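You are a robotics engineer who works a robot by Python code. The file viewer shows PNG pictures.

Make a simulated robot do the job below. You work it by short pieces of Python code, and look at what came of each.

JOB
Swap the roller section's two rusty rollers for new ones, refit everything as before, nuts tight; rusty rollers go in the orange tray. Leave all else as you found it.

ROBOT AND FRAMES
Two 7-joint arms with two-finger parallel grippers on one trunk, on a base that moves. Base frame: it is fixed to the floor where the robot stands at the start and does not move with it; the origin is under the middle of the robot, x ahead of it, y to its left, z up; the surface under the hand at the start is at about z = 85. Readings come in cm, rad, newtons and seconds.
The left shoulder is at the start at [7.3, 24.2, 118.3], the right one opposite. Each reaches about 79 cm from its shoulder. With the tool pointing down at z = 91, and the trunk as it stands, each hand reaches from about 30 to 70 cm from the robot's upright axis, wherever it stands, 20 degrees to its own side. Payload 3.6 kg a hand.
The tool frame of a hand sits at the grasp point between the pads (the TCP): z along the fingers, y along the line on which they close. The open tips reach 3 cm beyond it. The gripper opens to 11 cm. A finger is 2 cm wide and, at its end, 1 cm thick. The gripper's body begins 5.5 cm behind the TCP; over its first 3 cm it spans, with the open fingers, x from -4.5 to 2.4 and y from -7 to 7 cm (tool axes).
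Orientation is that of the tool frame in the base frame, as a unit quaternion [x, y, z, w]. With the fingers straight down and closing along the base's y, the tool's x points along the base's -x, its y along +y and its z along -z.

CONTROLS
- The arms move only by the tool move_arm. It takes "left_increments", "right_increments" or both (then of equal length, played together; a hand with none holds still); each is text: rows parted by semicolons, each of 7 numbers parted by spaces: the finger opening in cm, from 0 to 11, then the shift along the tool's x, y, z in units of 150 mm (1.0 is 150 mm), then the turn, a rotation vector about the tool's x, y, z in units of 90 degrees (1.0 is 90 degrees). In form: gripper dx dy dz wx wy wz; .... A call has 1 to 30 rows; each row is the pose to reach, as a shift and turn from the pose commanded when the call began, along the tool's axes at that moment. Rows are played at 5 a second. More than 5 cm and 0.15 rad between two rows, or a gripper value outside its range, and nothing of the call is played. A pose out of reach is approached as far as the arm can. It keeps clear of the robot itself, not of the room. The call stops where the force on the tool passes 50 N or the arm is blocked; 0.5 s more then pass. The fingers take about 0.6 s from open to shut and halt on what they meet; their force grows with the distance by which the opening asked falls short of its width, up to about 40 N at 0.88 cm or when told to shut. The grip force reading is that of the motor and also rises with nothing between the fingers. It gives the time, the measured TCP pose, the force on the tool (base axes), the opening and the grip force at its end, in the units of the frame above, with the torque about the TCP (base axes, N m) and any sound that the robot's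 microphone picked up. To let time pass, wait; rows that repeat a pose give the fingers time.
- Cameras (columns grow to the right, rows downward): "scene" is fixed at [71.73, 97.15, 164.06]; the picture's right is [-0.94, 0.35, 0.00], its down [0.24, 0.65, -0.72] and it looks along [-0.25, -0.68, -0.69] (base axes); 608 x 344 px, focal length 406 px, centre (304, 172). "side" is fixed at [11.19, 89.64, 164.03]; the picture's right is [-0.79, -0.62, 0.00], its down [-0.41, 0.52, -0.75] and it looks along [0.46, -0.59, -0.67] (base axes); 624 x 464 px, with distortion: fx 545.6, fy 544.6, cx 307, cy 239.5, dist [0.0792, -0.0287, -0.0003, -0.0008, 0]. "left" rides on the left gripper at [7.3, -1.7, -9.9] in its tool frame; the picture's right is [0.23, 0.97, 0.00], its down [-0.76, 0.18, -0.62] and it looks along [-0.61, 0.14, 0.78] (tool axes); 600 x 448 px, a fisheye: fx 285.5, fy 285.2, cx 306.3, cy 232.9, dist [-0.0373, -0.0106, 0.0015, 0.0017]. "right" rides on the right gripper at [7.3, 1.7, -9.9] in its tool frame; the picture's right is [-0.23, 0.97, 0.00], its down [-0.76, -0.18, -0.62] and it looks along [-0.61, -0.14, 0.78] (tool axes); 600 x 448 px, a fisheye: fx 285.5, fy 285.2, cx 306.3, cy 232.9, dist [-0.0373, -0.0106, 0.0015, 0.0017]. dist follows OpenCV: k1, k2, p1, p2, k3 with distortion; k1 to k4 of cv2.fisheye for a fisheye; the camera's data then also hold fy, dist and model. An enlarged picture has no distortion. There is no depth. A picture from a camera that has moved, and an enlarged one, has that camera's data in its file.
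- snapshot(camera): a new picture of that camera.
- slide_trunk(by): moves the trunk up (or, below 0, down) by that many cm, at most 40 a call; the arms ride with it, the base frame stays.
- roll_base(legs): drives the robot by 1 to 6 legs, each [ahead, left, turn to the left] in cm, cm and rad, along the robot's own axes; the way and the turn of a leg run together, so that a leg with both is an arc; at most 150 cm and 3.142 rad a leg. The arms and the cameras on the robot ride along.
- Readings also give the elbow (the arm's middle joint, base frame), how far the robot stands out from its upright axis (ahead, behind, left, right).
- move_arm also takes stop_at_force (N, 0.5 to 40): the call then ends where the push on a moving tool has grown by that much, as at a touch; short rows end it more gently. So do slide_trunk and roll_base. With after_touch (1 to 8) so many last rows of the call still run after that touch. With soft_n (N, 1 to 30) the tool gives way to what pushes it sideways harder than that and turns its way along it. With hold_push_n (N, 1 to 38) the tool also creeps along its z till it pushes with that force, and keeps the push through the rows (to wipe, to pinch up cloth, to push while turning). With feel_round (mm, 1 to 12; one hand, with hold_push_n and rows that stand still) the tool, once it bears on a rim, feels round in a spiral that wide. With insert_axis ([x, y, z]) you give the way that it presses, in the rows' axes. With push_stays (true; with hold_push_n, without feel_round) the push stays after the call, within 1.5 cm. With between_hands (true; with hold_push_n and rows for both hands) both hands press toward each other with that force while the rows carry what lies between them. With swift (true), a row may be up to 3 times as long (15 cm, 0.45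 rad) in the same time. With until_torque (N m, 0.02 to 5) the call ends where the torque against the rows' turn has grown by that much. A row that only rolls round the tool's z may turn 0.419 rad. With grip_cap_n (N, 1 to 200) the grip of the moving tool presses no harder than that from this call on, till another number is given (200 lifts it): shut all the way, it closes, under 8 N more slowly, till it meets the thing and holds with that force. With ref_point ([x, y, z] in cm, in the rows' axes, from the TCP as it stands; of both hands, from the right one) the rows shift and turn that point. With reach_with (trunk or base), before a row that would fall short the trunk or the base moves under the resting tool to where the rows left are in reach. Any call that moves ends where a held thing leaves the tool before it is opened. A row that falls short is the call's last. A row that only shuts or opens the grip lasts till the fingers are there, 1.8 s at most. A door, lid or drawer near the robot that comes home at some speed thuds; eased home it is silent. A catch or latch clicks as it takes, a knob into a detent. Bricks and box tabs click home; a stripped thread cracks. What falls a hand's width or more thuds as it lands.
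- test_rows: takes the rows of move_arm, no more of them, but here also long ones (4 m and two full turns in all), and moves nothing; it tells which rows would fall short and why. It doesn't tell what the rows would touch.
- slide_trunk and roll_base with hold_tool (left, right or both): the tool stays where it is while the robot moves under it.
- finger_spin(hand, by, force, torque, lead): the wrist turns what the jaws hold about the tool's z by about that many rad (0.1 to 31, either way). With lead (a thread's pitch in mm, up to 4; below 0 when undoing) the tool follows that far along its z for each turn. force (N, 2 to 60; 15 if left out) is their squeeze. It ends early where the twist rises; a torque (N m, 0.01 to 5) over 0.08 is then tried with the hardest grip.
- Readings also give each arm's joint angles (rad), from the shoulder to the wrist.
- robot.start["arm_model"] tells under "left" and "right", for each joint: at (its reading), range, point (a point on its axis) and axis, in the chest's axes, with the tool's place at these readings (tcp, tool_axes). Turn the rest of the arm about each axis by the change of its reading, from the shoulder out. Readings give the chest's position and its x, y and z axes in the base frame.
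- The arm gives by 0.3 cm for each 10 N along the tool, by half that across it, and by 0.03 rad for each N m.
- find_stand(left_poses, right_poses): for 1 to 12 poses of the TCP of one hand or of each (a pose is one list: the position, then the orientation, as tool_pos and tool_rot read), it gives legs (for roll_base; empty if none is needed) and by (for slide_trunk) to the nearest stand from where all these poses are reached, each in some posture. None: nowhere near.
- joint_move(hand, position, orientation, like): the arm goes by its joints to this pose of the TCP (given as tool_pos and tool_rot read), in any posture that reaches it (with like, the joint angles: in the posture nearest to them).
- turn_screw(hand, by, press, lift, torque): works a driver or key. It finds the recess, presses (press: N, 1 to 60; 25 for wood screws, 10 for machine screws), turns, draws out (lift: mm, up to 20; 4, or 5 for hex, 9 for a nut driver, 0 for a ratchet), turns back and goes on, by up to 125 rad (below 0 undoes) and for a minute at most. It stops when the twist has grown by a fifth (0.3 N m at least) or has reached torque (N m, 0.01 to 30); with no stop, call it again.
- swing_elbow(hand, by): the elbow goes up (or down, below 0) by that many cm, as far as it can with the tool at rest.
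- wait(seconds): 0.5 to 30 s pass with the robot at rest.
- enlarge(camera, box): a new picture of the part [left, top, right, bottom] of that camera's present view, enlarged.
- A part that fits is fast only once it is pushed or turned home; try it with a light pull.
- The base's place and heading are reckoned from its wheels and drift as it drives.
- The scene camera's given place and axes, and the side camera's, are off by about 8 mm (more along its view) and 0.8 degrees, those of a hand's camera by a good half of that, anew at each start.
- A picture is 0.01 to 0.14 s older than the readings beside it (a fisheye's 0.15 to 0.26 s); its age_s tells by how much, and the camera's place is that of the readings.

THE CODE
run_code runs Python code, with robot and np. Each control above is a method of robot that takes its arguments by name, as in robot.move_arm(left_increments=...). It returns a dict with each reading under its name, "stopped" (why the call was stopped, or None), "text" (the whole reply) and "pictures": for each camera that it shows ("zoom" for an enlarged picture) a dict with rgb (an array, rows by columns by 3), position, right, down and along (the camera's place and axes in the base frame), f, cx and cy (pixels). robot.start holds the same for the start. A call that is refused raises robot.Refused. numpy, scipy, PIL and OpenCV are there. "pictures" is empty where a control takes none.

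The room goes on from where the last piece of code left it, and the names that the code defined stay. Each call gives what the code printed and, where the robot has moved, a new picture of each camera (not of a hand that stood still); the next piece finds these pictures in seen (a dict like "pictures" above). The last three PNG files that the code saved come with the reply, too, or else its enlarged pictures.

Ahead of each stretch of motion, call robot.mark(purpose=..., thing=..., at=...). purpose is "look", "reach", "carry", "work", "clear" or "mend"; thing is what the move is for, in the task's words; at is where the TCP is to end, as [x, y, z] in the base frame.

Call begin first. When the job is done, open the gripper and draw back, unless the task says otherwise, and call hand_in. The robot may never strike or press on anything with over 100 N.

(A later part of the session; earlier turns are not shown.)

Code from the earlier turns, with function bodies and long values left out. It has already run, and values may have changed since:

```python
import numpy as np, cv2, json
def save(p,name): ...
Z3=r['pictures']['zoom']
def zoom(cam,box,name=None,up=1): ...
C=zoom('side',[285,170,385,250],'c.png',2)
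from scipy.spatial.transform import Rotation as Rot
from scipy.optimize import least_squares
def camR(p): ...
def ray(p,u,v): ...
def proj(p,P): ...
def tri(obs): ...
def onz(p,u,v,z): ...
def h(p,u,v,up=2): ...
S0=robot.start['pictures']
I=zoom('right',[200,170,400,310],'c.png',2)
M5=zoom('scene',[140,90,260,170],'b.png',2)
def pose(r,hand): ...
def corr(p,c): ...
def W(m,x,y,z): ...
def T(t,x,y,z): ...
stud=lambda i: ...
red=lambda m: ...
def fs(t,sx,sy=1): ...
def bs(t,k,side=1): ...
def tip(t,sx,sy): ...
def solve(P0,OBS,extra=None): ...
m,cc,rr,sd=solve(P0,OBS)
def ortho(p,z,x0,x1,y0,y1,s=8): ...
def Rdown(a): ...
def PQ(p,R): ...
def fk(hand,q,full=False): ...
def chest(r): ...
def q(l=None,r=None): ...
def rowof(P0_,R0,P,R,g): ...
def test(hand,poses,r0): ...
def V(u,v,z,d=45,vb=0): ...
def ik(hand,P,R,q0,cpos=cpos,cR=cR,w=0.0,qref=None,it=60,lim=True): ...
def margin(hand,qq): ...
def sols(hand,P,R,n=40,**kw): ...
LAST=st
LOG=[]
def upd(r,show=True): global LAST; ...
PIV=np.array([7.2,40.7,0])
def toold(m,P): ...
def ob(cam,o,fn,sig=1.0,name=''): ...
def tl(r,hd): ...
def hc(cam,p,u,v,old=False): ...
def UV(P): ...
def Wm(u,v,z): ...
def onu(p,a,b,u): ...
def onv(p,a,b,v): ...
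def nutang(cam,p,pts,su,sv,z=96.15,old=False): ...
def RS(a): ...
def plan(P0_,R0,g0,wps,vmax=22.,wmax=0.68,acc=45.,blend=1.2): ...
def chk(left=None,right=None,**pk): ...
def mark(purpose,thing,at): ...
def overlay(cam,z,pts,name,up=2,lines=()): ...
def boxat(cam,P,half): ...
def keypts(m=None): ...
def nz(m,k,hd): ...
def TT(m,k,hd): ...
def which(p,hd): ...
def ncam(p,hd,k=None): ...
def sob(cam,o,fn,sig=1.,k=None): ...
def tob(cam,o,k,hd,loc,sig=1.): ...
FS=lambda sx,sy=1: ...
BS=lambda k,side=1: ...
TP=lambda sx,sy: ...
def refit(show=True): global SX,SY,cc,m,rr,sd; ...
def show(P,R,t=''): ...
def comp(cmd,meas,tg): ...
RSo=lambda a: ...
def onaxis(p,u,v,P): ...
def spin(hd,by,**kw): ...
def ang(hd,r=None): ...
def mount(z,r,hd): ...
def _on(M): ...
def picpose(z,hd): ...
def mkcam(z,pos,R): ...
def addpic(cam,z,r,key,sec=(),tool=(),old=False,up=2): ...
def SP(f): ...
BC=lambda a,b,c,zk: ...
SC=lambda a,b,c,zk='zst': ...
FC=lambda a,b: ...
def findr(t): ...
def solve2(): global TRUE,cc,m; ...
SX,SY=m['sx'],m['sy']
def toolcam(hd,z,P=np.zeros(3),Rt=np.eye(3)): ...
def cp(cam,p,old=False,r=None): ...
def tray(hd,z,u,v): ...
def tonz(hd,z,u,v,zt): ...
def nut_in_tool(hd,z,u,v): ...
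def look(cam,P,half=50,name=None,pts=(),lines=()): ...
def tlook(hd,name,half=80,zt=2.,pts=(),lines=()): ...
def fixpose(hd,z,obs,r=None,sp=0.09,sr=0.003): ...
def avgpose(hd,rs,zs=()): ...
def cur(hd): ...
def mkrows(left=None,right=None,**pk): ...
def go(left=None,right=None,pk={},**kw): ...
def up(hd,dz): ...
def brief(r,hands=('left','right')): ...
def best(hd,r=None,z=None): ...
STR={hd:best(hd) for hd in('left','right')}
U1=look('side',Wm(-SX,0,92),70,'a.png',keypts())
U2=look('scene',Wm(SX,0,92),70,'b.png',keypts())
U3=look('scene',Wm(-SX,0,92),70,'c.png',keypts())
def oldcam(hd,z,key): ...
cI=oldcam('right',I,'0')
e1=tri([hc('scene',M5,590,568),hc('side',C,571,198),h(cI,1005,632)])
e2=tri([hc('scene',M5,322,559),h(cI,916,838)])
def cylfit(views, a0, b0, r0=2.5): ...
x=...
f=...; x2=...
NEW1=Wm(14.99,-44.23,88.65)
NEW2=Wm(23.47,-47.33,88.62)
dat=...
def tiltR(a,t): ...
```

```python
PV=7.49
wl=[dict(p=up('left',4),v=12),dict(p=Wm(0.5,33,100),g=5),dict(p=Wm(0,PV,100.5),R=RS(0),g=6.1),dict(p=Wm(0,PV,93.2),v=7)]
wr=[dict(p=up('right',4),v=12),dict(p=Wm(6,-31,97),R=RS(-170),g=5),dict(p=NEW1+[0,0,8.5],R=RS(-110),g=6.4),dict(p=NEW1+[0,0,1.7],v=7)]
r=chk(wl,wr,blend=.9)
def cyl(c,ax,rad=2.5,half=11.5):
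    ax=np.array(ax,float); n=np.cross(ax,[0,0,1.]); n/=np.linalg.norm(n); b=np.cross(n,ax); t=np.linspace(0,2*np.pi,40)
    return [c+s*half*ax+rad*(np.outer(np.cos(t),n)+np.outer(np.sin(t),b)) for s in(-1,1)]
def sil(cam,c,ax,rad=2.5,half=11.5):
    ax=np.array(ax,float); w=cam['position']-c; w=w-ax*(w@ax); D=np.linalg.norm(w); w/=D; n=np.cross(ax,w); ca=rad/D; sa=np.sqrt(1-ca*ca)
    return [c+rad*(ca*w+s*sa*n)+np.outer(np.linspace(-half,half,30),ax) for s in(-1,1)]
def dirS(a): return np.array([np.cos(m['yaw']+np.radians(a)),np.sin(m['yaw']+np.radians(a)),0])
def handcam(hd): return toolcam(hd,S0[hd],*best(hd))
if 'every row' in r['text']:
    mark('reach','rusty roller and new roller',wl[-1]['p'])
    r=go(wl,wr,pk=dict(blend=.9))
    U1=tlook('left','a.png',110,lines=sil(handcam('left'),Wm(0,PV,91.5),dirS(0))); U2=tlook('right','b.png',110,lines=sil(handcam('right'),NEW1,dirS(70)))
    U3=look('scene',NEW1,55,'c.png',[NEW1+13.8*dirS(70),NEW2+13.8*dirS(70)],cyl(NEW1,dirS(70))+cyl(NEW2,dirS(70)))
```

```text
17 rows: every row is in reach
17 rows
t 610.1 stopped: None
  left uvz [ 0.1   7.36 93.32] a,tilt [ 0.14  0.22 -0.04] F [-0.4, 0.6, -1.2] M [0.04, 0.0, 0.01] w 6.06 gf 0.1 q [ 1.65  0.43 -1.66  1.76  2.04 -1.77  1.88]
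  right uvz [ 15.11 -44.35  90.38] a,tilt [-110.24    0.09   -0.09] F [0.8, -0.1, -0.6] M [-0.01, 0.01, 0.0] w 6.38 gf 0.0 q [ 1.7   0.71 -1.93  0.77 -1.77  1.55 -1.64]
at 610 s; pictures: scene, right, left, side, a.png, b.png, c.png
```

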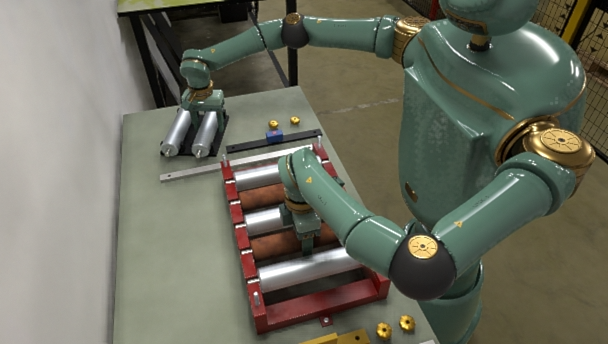

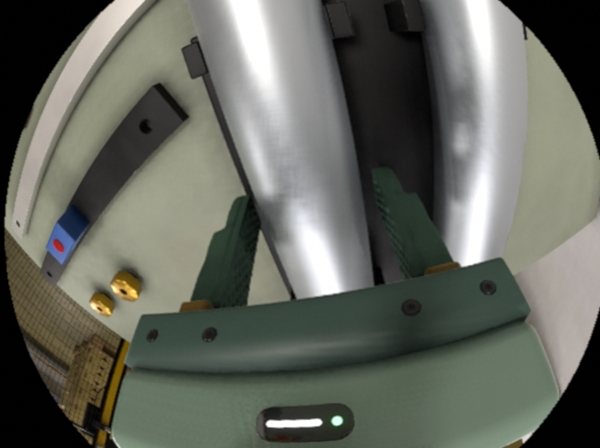

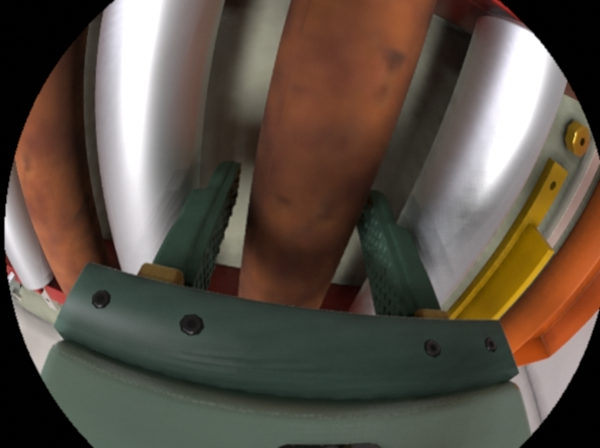

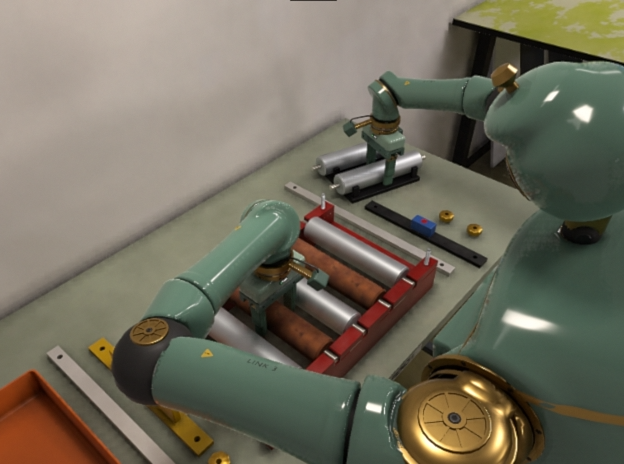

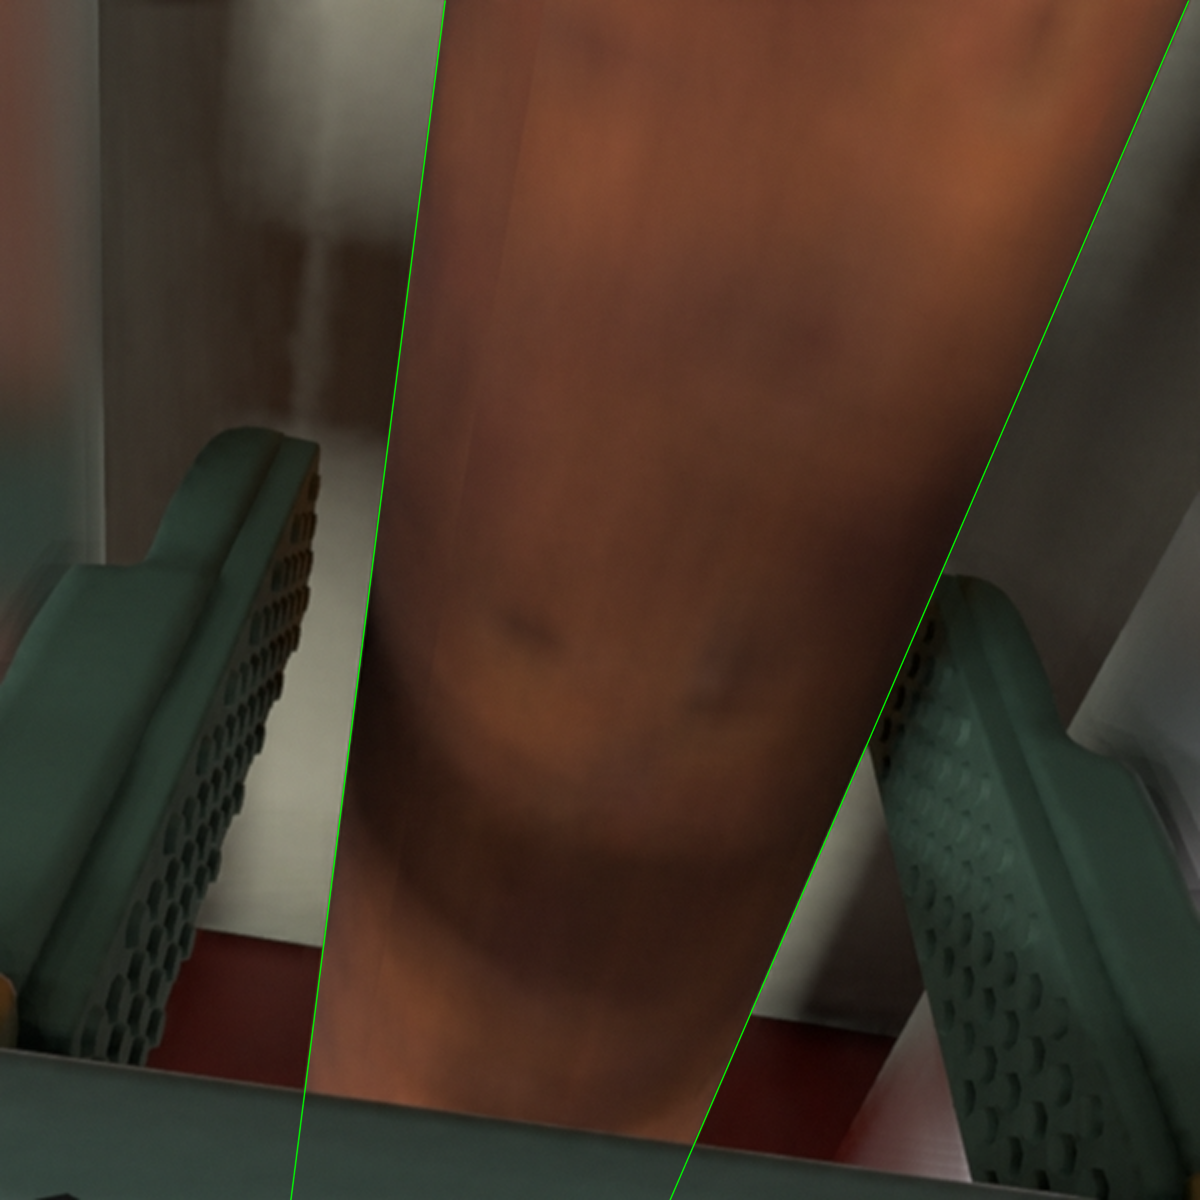

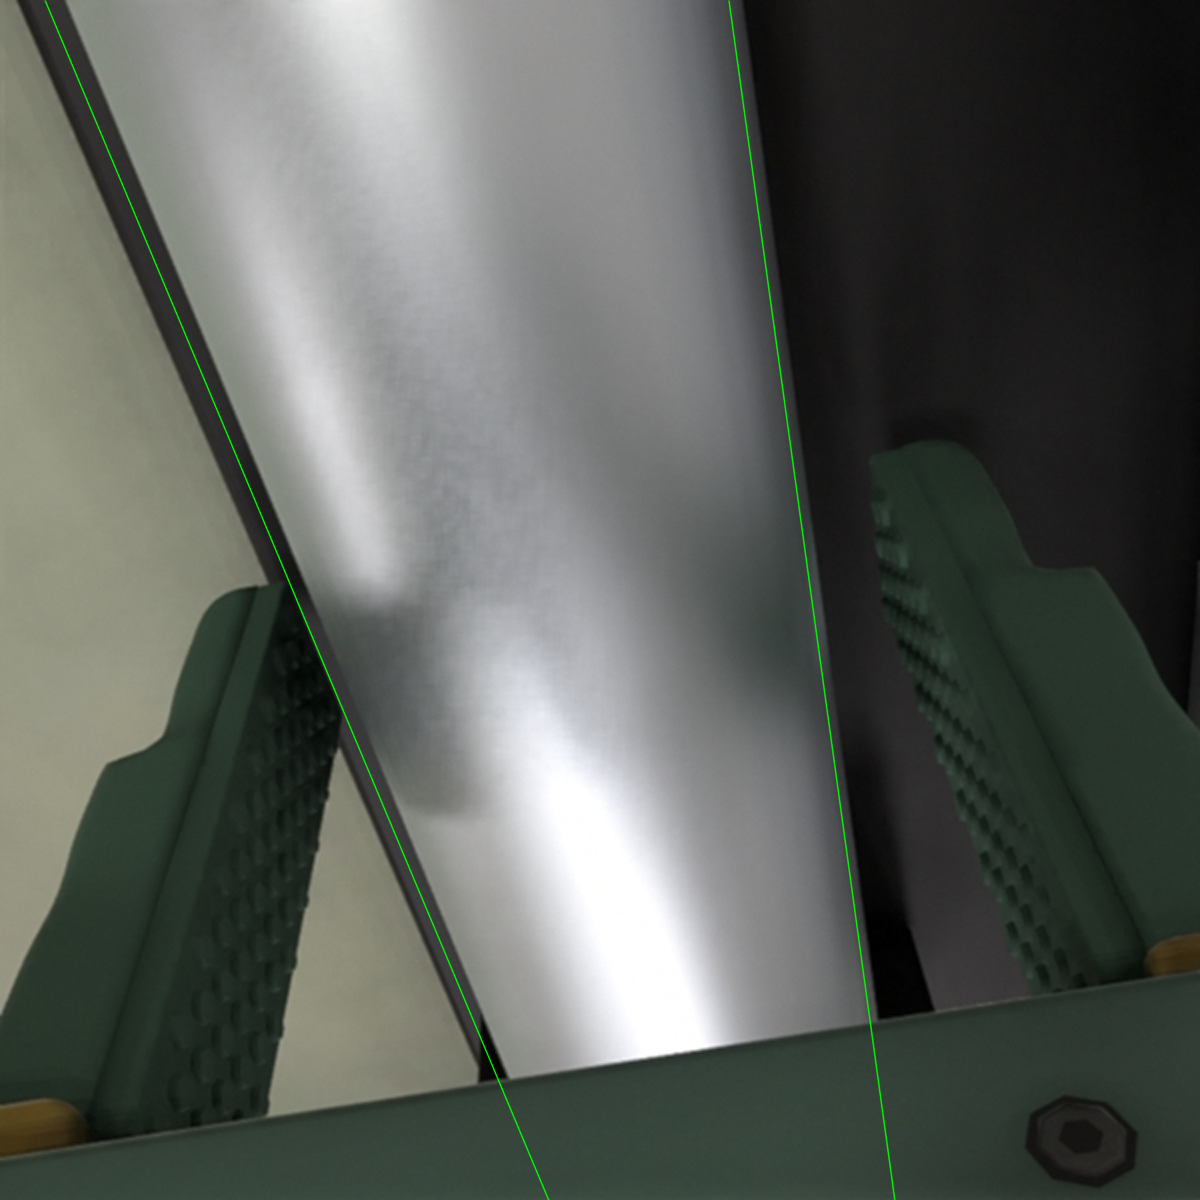

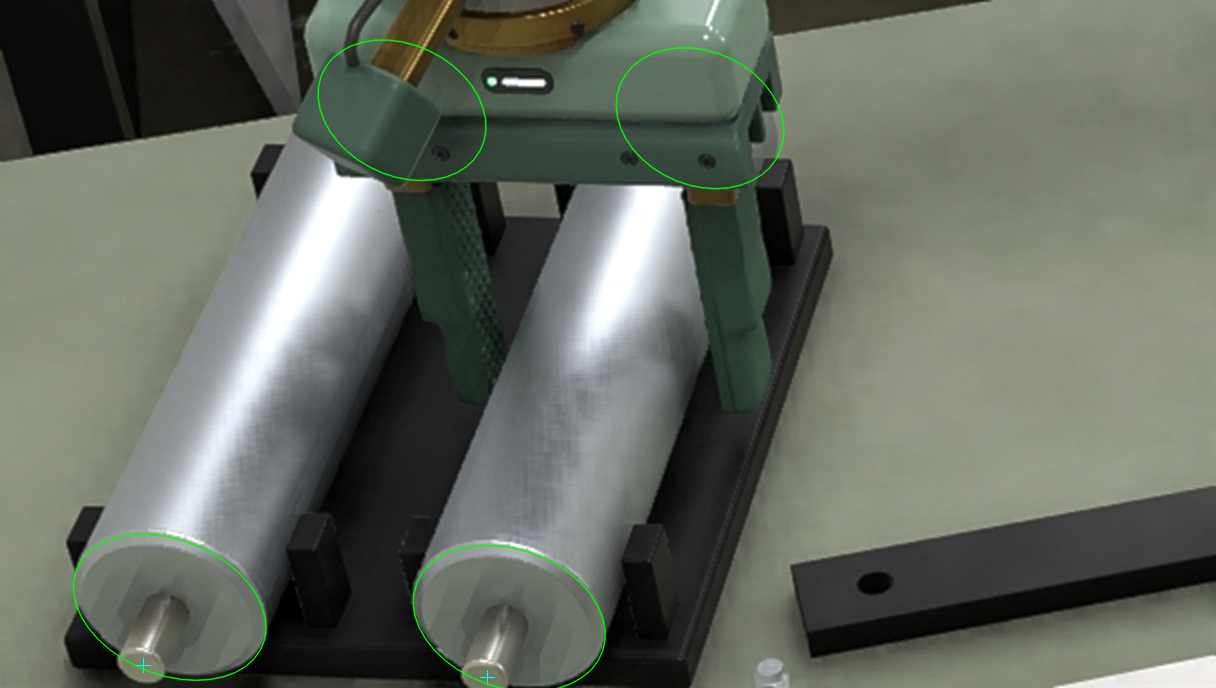

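```python
r=go([dict(p=Wm(0,PV,93.25),R=RS(0),g=5.5,v=3),dict(g=0,hold=1)],[dict(g=5.5,hold=1),dict(g=0,hold=1)])
PR={hd:best(hd) for hd in('left','right')}
mark('carry','rusty roller and new roller',up('left',7))
r=go([dict(p=up('left',2.5),v=4),dict(p=up('left',7),v=12)],[dict(p=up('right',2.5),v=4),dict(p=up('right',7),v=12)],pk=dict(blend=.3))
```

```text
2 rows
t 611.0 stopped: None
  left uvz [ 0.05  7.57 93.16] a,tilt [-0.09 -0.19 -0.18] F [0.4, -0.5, 1.8] M [0.0, -0.03, -0.05] w 4.93 gf 39.8 q [ 1.65  0.43 -1.66  1.77  2.02 -1.76  1.88]
  right uvz [ 15.06 -44.38  90.24] a,tilt [-110.26    0.07   -0.17] F [1.2, -1.0, 0.3] M [-0.01, -0.01, 0.01] w 4.92 gf 40.1 q [ 1.7   0.71 -1.93  0.77 -1.77  1.55 -1.64]
7 rows
t 613.4 stopped: None
  left uvz [  0.06   7.46 100.01] a,tilt [ 0.03 -0.16 -0.17] F [-0.3, 0.4, -5.1] M [0.02, -0.01, -0.02] w 4.93 gf 39.7 q [ 1.81  0.44 -1.64  1.78  2.22 -1.84  1.91]
  right uvz [ 14.93 -44.2   97.26] a,tilt [-110.25    0.11   -0.26] F [0.7, -0.1, -6.6] M [-0.03, 0.02, 0.0] w 4.92 gf 39.7 q [ 1.86  0.75 -1.96  0.86 -1.81  1.7  -1.66]
at 613 s; pictures: scene, right, left, side
```

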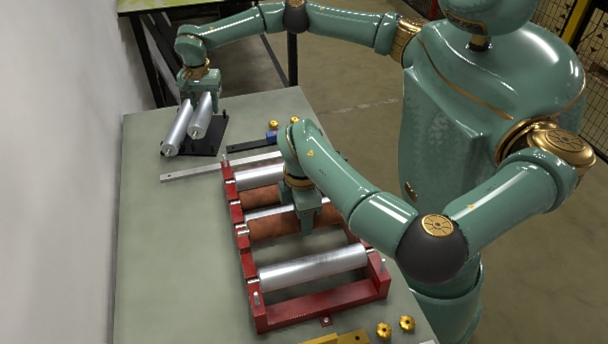

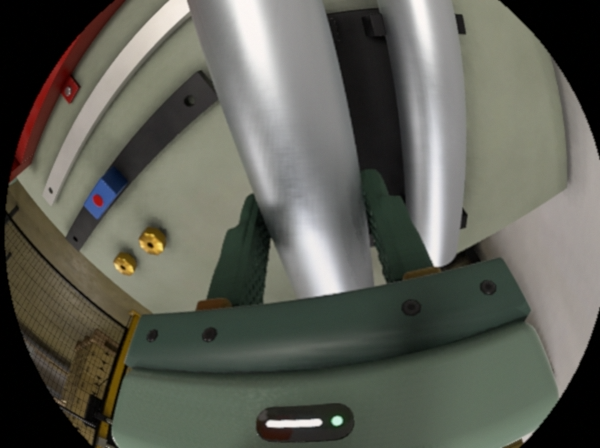

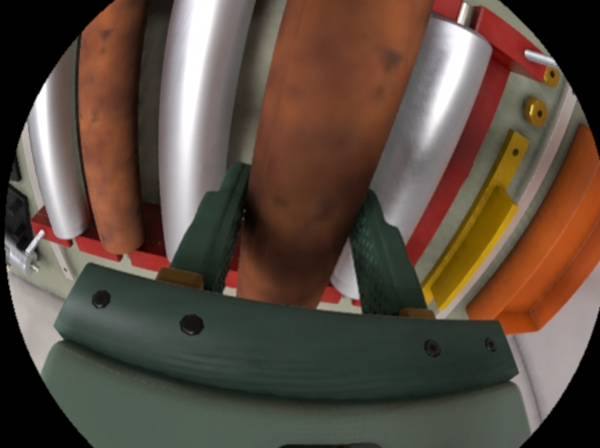

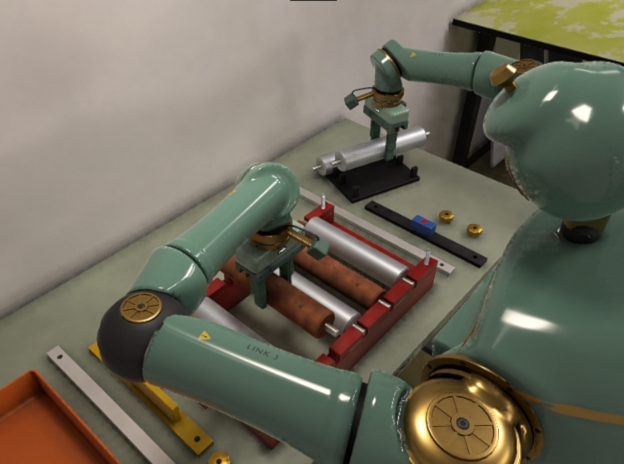

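```python
wl=[dict(p=Wm(0.3,12,102.3)),dict(p=Wm(3.85,54.3,101.5)),dict(p=Wm(3.85,54.3,90.5),v=14)]
wr=[dict(p=Wm(12,-39,102),R=RS(-122)),dict(p=Wm(0,-10,102.3),R=RS(-180)),dict(p=Wm(0,PV,102)),dict(p=Wm(0,PV,97.3),v=8)]
r=chk(wl,wr,blend=.9)
def slots(v,z=92.45): return [np.array([Wm(s*u,v+c*.665,z) for u in(11.8,14.09)]) for s in(-1,1) for c in(-1,1)]
if 'every row' in r['text']:
    mark('carry','rusty roller to the orange tray, new roller to its slots',wl[-1]['p'])
    r=go(wl,wr,pk=dict(blend=.9))
    U1=look('scene',Wm(13,PV,94),45,'a.png',lines=slots(PV)); U2=look('scene',Wm(-13,PV,94),45,'b.png',lines=slots(PV)); U3=look('side',Wm(0,PV,94),95,'c.png',lines=slots(PV))
```

```text
18 rows: every row is in reach
18 rows
t 618.0 stopped: None
  left uvz [ 4.13 54.33 90.84] a,tilt [-0.16 -0.26 -0.01] F [-0.7, 0.2, -5.5] M [0.02, 0.0, 0.0] w 4.93 gf 40.2 q [ 1.45  1.16 -1.43  1.18  2.04 -1.71  0.53]
  right uvz [ 0.17  7.71 97.19] a,tilt [-179.94   -0.2     0.21] F [0.5, -0.4, -5.6] M [-0.02, 0.02, -0.01] w 4.92 gf 39.7 q [ 1.79 -0.04 -1.7   1.37 -2.02  1.75  0.86]
at 618 s; pictures: scene, right, left, side, a.png, b.png, c.png
```

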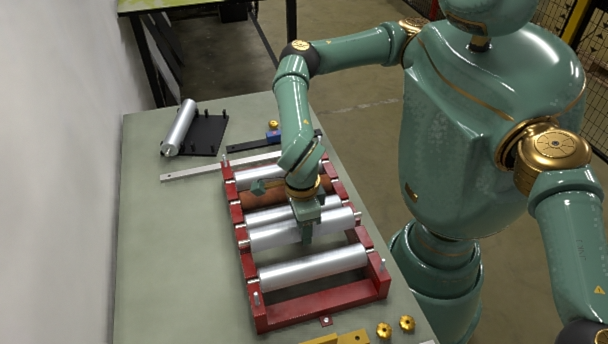

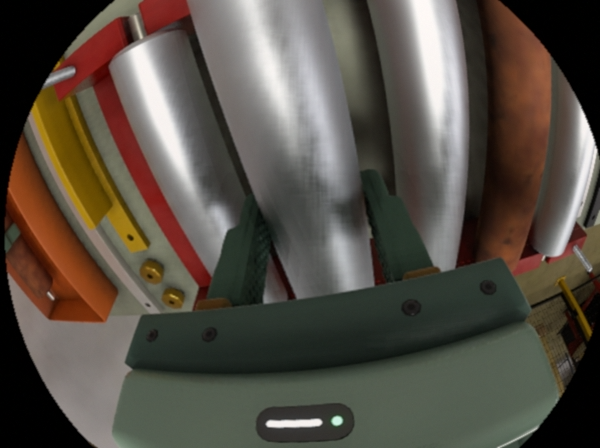

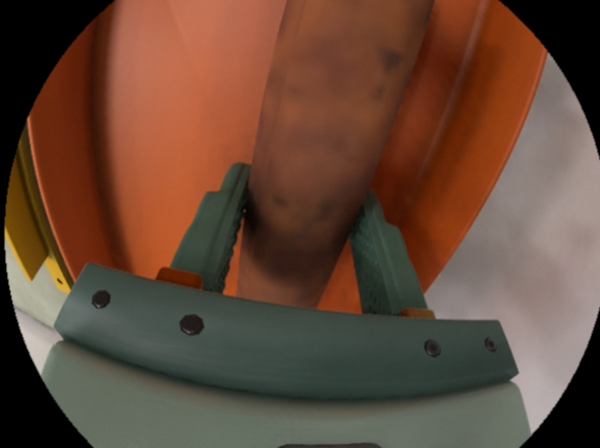

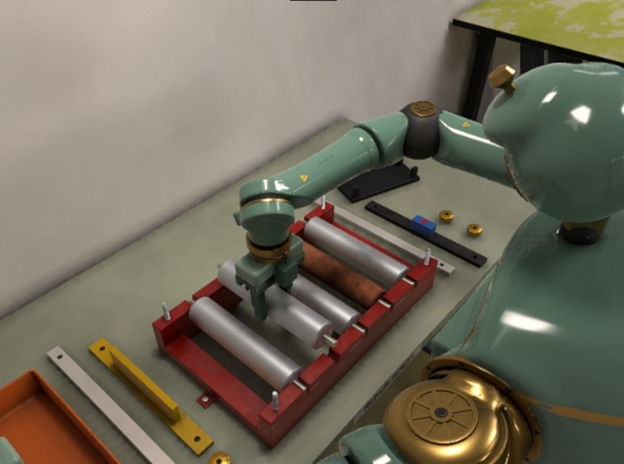

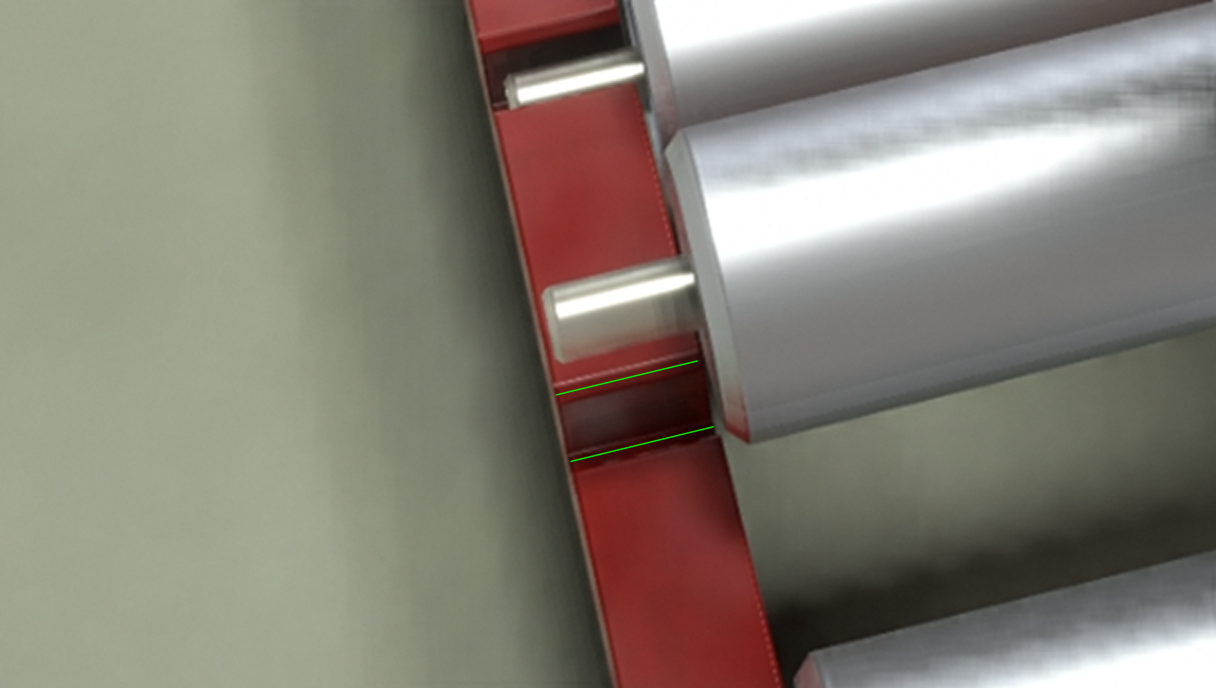

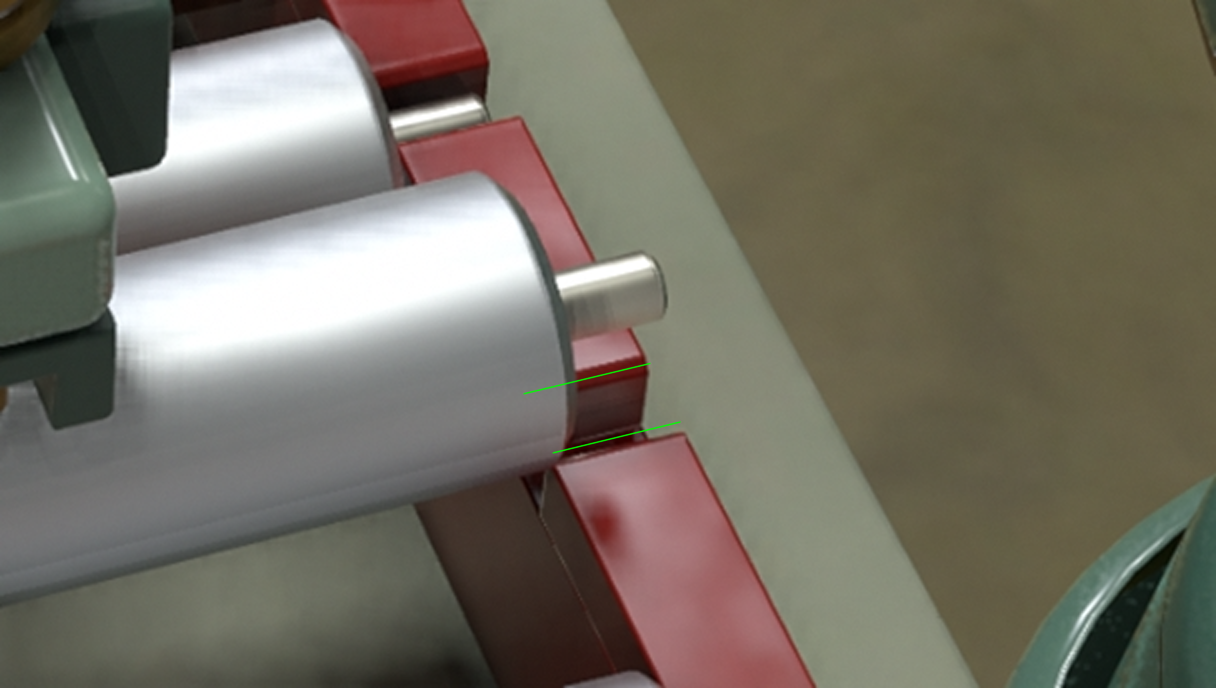

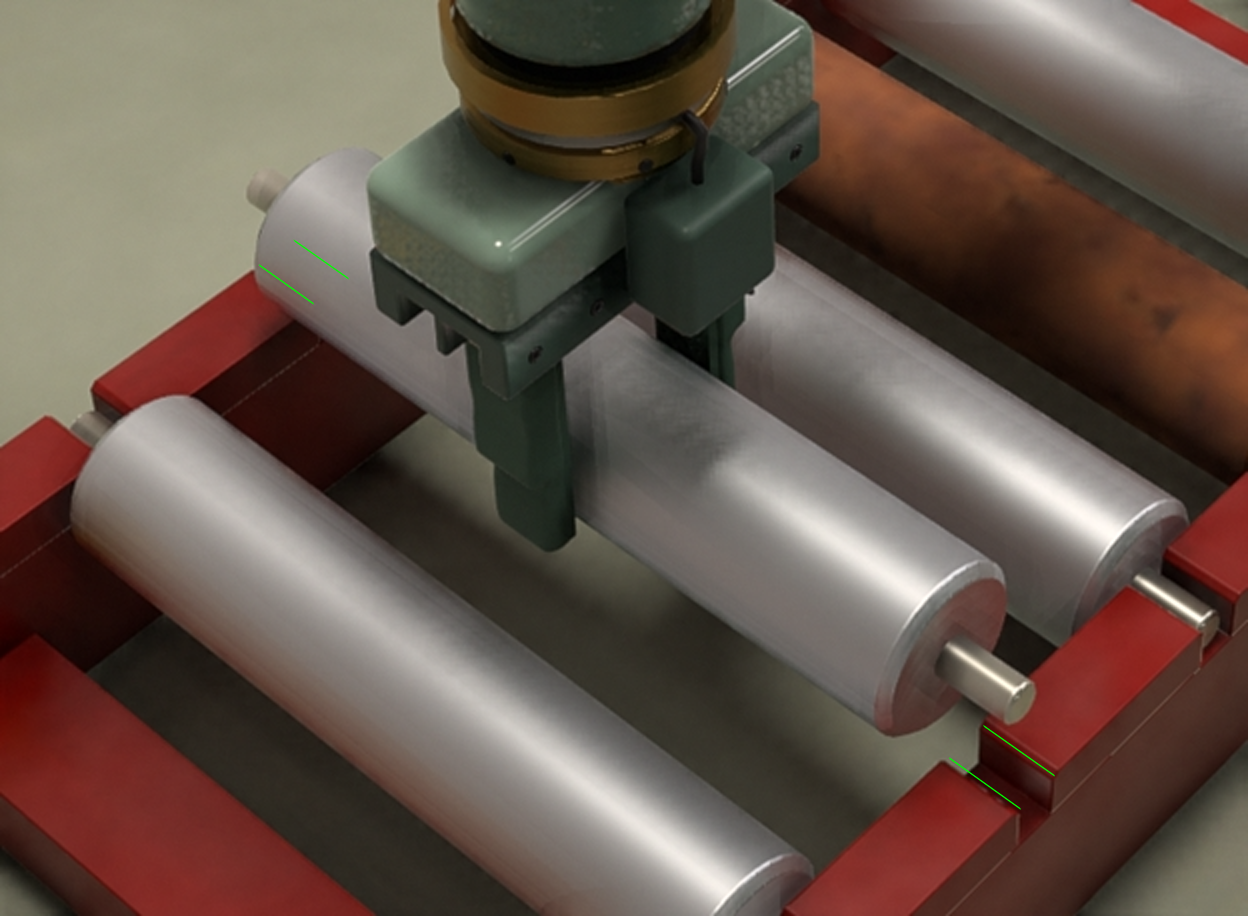

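```python
a=tri([hc('side',U3,1020,704),hc('scene',U2,655,285)]); b=tri([hc('side',U3,260,186),hc('scene',U1,551,325)])
print(UV(a[0]),a[1],UV(b[0]),b[1]); P,R=best('right'); print(R.T@(a[0]-P),R.T@(b[0]-P))
print('middle roller ends',UV(tri([hc('side',U3,1210,630),hc('scene',U2,478,120)])[0]))
```

```text
[-13.54   7.66  95.61] [0.02, 0.02] [13.97  7.78 95.42] [0.03, 0.03]
[-13.7    0.03   1.63] [13.8  -0.06  1.73]
middle roller ends [-13.74  -0.15  91.35]
at 618 s; pictures: none, as the robot has not moved
```

```python
def align(hd,a,b,A,B):
    """tool pose that takes held points a,b to A,B (least turn)"""
    P,R=cur(hd); d0=(b-a)/np.linalg.norm(b-a); d1=(B-A)/np.linalg.norm(B-A); ax=np.cross(d0,d1); Q=Rot.from_rotvec(ax/np.linalg.norm(ax)*np.arcsin(np.linalg.norm(ax))).as_matrix()
    return (A+B)/2+Q@(P-(a+b)/2),Q@R
Pn,Rn=align('right',a[0],b[0],Wm(-13.75,PV,91.5),Wm(13.75,PV,91.5)); show(Pn,Rn,'seated pose')
mark('carry','rusty roller to the orange tray, new roller to its slots',Pn)
r=go([dict(p=Wm(4.0,54.3,89.0),R=RS(0),v=2.4)],[dict(p=Pn+[0,0,3.2],R=Rn,v=2.4),dict(p=Pn+[0,0,2.4],v=2.4)],pk=dict(blend=.1),stop_at_force=4)
```

```text
seated pose [-0.06  7.48 93.18] [179.81   0.19   0.23]
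5 rows
t 619.6 stopped: stopped in row 5 (left hand): the force on the tool changed by as much as was asked; the commanded pose now lies on the row's line, as far along as the tool got
  left uvz [ 3.79 54.3  89.69] a,tilt [-0.08 -0.26 -0.03] F [0.3, -0.3, -5.6] M [-0.03, 0.03, 0.03] w 4.93 gf 39.4 q [ 1.43  1.16 -1.43  1.18  2.02 -1.67  0.51]
  right uvz [-0.07  7.32 95.68] a,tilt [-179.95    0.22    0.34] F [0.0, -0.1, -4.6] M [0.0, 0.02, 0.01] w 4.92 gf 39.7 q [ 1.76 -0.03 -1.72  1.39 -2.04  1.73  0.89]
  > stopped in row 5 (left hand): the force on the tool changed by as much as was asked; the commanded pose now lies on the row's line, as far along as the tool got
at 620 s; pictures: scene, right, left, side
```

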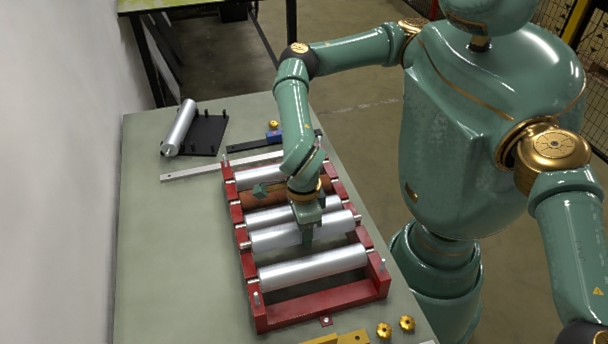

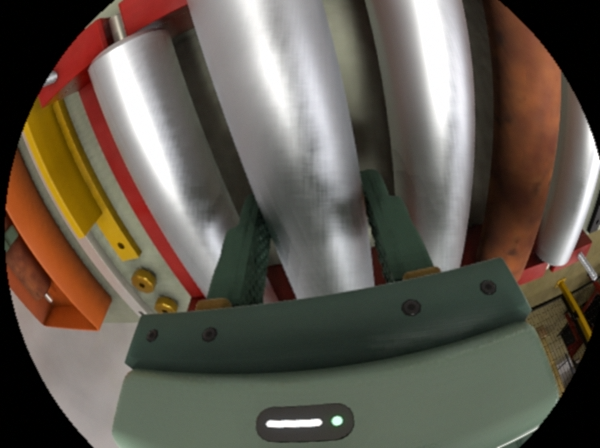

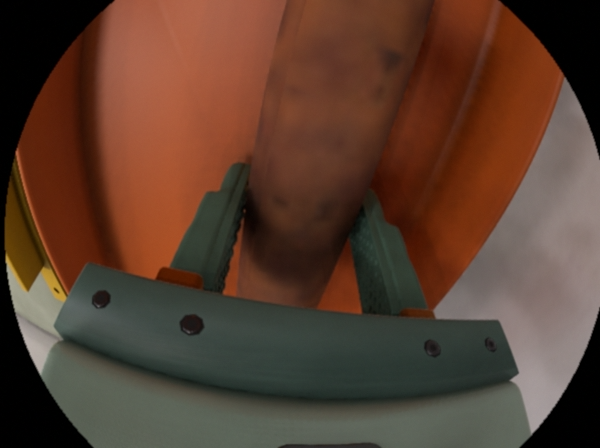

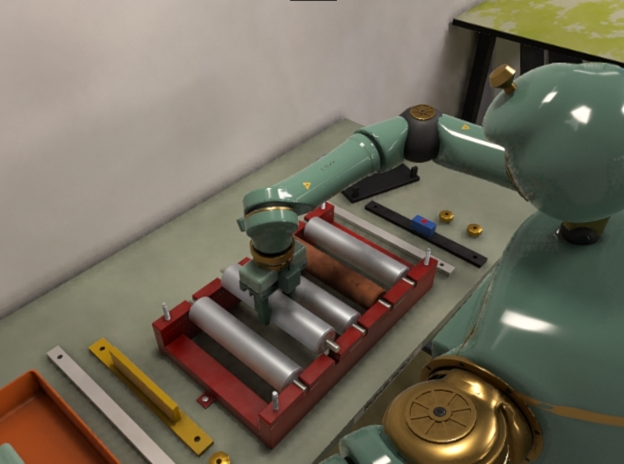

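```python
def axl(v,z): return [Wm(s*13.75,v,z) for s in(-1,1)]
U1=look('scene',Wm(13,PV,94),45,'a.png',axl(PV,94),lines=slots(PV)); U2=look('scene',Wm(-13,PV,94),45,'b.png',axl(PV,94),lines=slots(PV)); U3=look('side',Wm(0,PV,94),95,'c.png',axl(PV,94),lines=slots(PV))
```

```text
at 620 s; pictures: a.png, b.png, c.png
```

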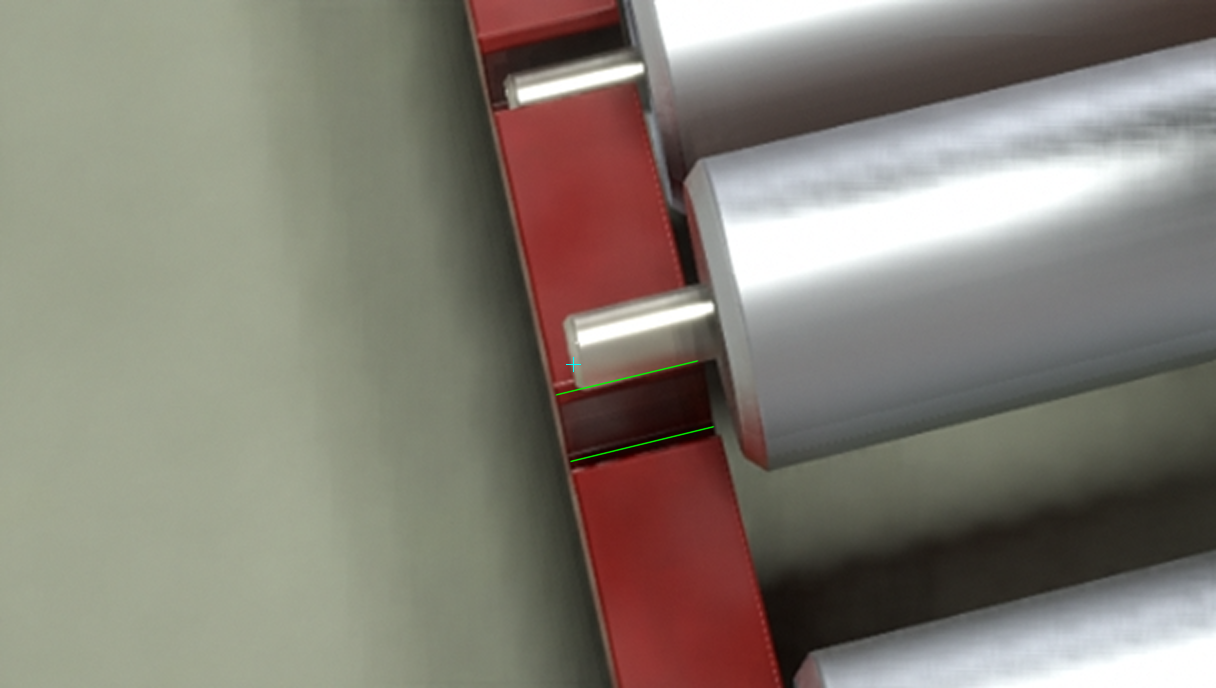

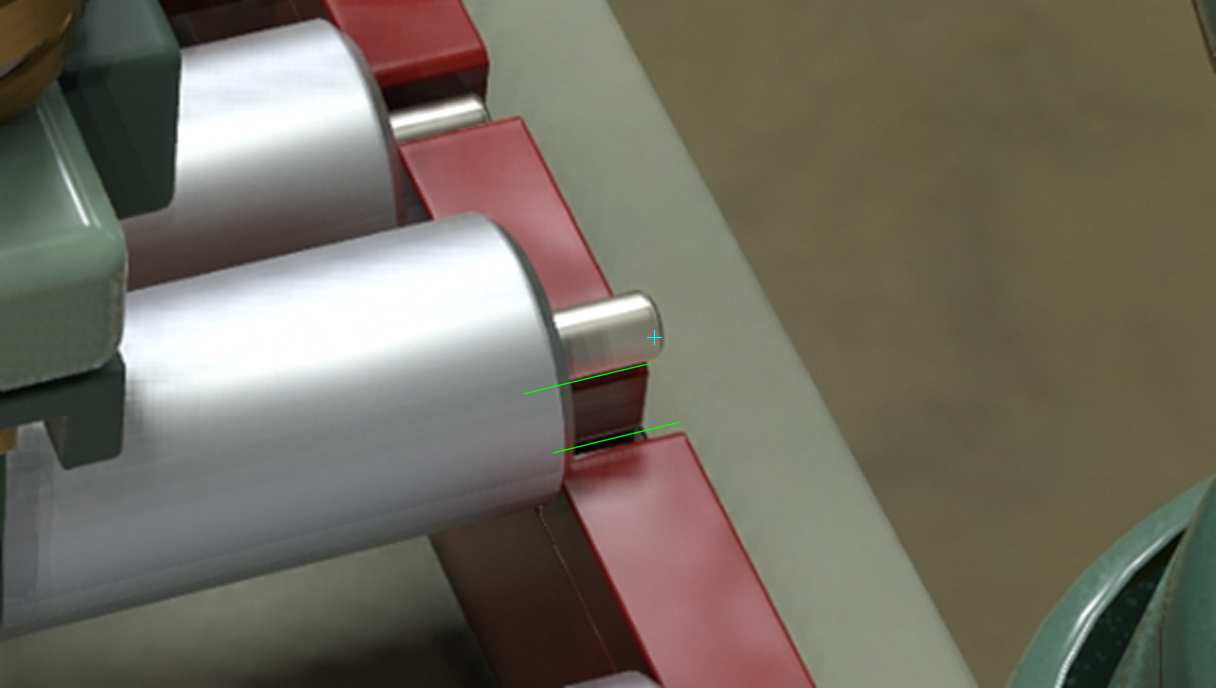

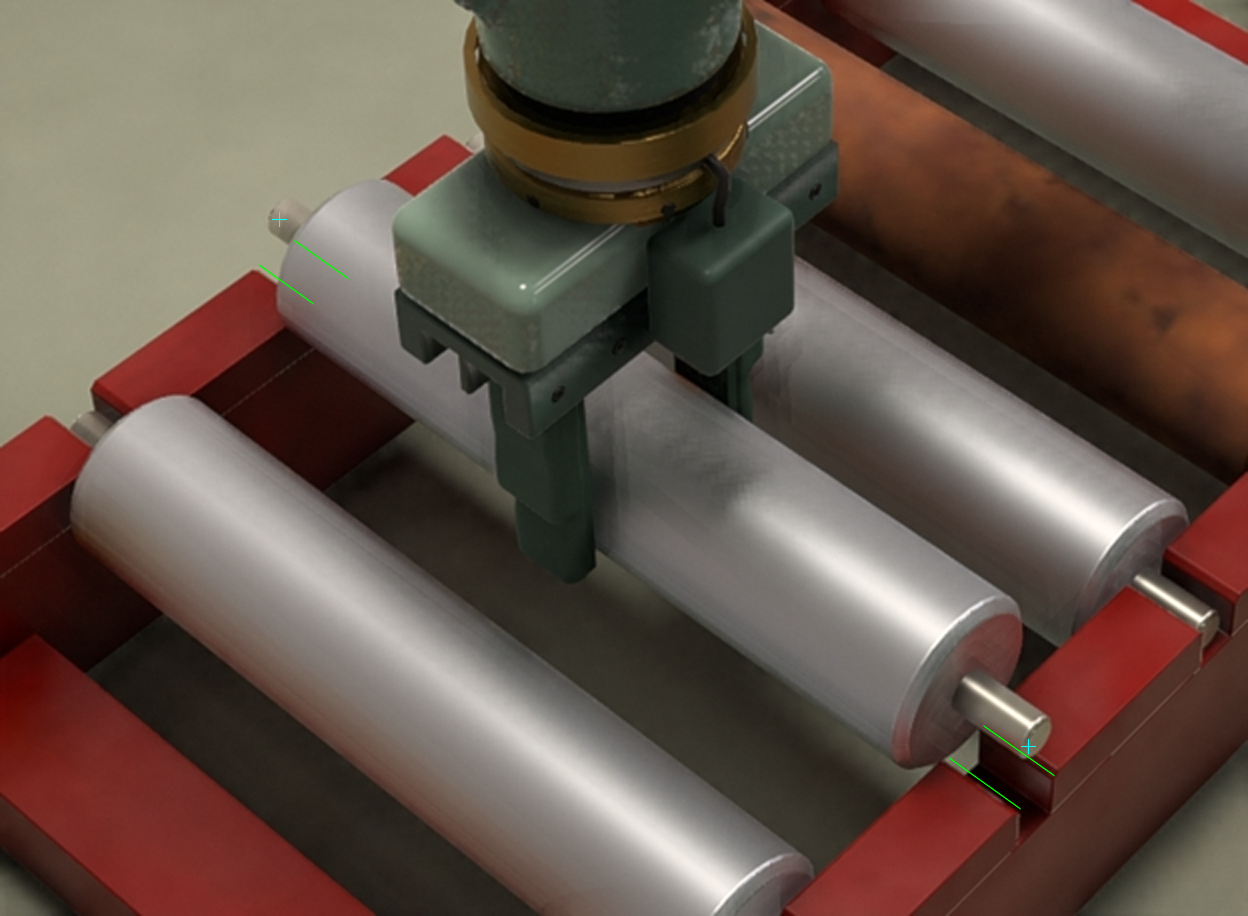

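```python
a=tri([hc('side',U3,1037,736),hc('scene',U2,652,323)]); b=tri([hc('side',U3,283,215),hc('scene',U1,572,353)])
print(UV(a[0]),a[1],UV(b[0]),b[1])
Pn,Rn=align('right',a[0],b[0],Wm(-13.75,PV-.04,91.5),Wm(13.75,PV-.04,91.5)); show(Pn,Rn,'seated pose')
mark('carry','new roller to its slots',Pn)
r=go([dict(p=up('left',-.13),v=1,hold=1),dict(g=6.3,hold=1)],[dict(p=Pn+[0,0,1.9],R=Rn,v=2.4),dict(p=Pn+[0,0,-.1],v=2.4)],pk=dict(blend=.1),stop_at_force=14)
U1=look('scene',Wm(13,PV,94),45,'a.png',axl(PV,91.5),lines=slots(PV)); U3=look('side',Wm(0,PV,94),95,'c.png',axl(PV,91.5),lines=slots(PV))
```

```text
[-13.79   7.25  94.12] [0.04, 0.04] [13.73  7.34 94.07] [0.0, 0.0]
seated pose [-0.04  7.47 93.09] [179.87   0.33   0.35]
6 rows
t 621.1 stopped: None
  left uvz [ 3.79 54.42 89.52] a,tilt [-0.1  -0.21 -0.03] F [1.0, -0.7, 0.1] M [0.0, 0.01, 0.0] w 6.37 gf 0.1 q [ 1.42  1.16 -1.43  1.18  2.02 -1.67  0.51]
  right uvz [-0.15  7.48 93.16] a,tilt [179.79   0.09   0.34] F [0.9, 1.0, -3.7] M [0.02, 0.16, -0.13] w 4.92 gf 39.7 q [ 1.71 -0.04 -1.74  1.37 -2.06  1.69  0.91]
at 621 s; pictures: scene, right, left, side, a.png, c.png
```

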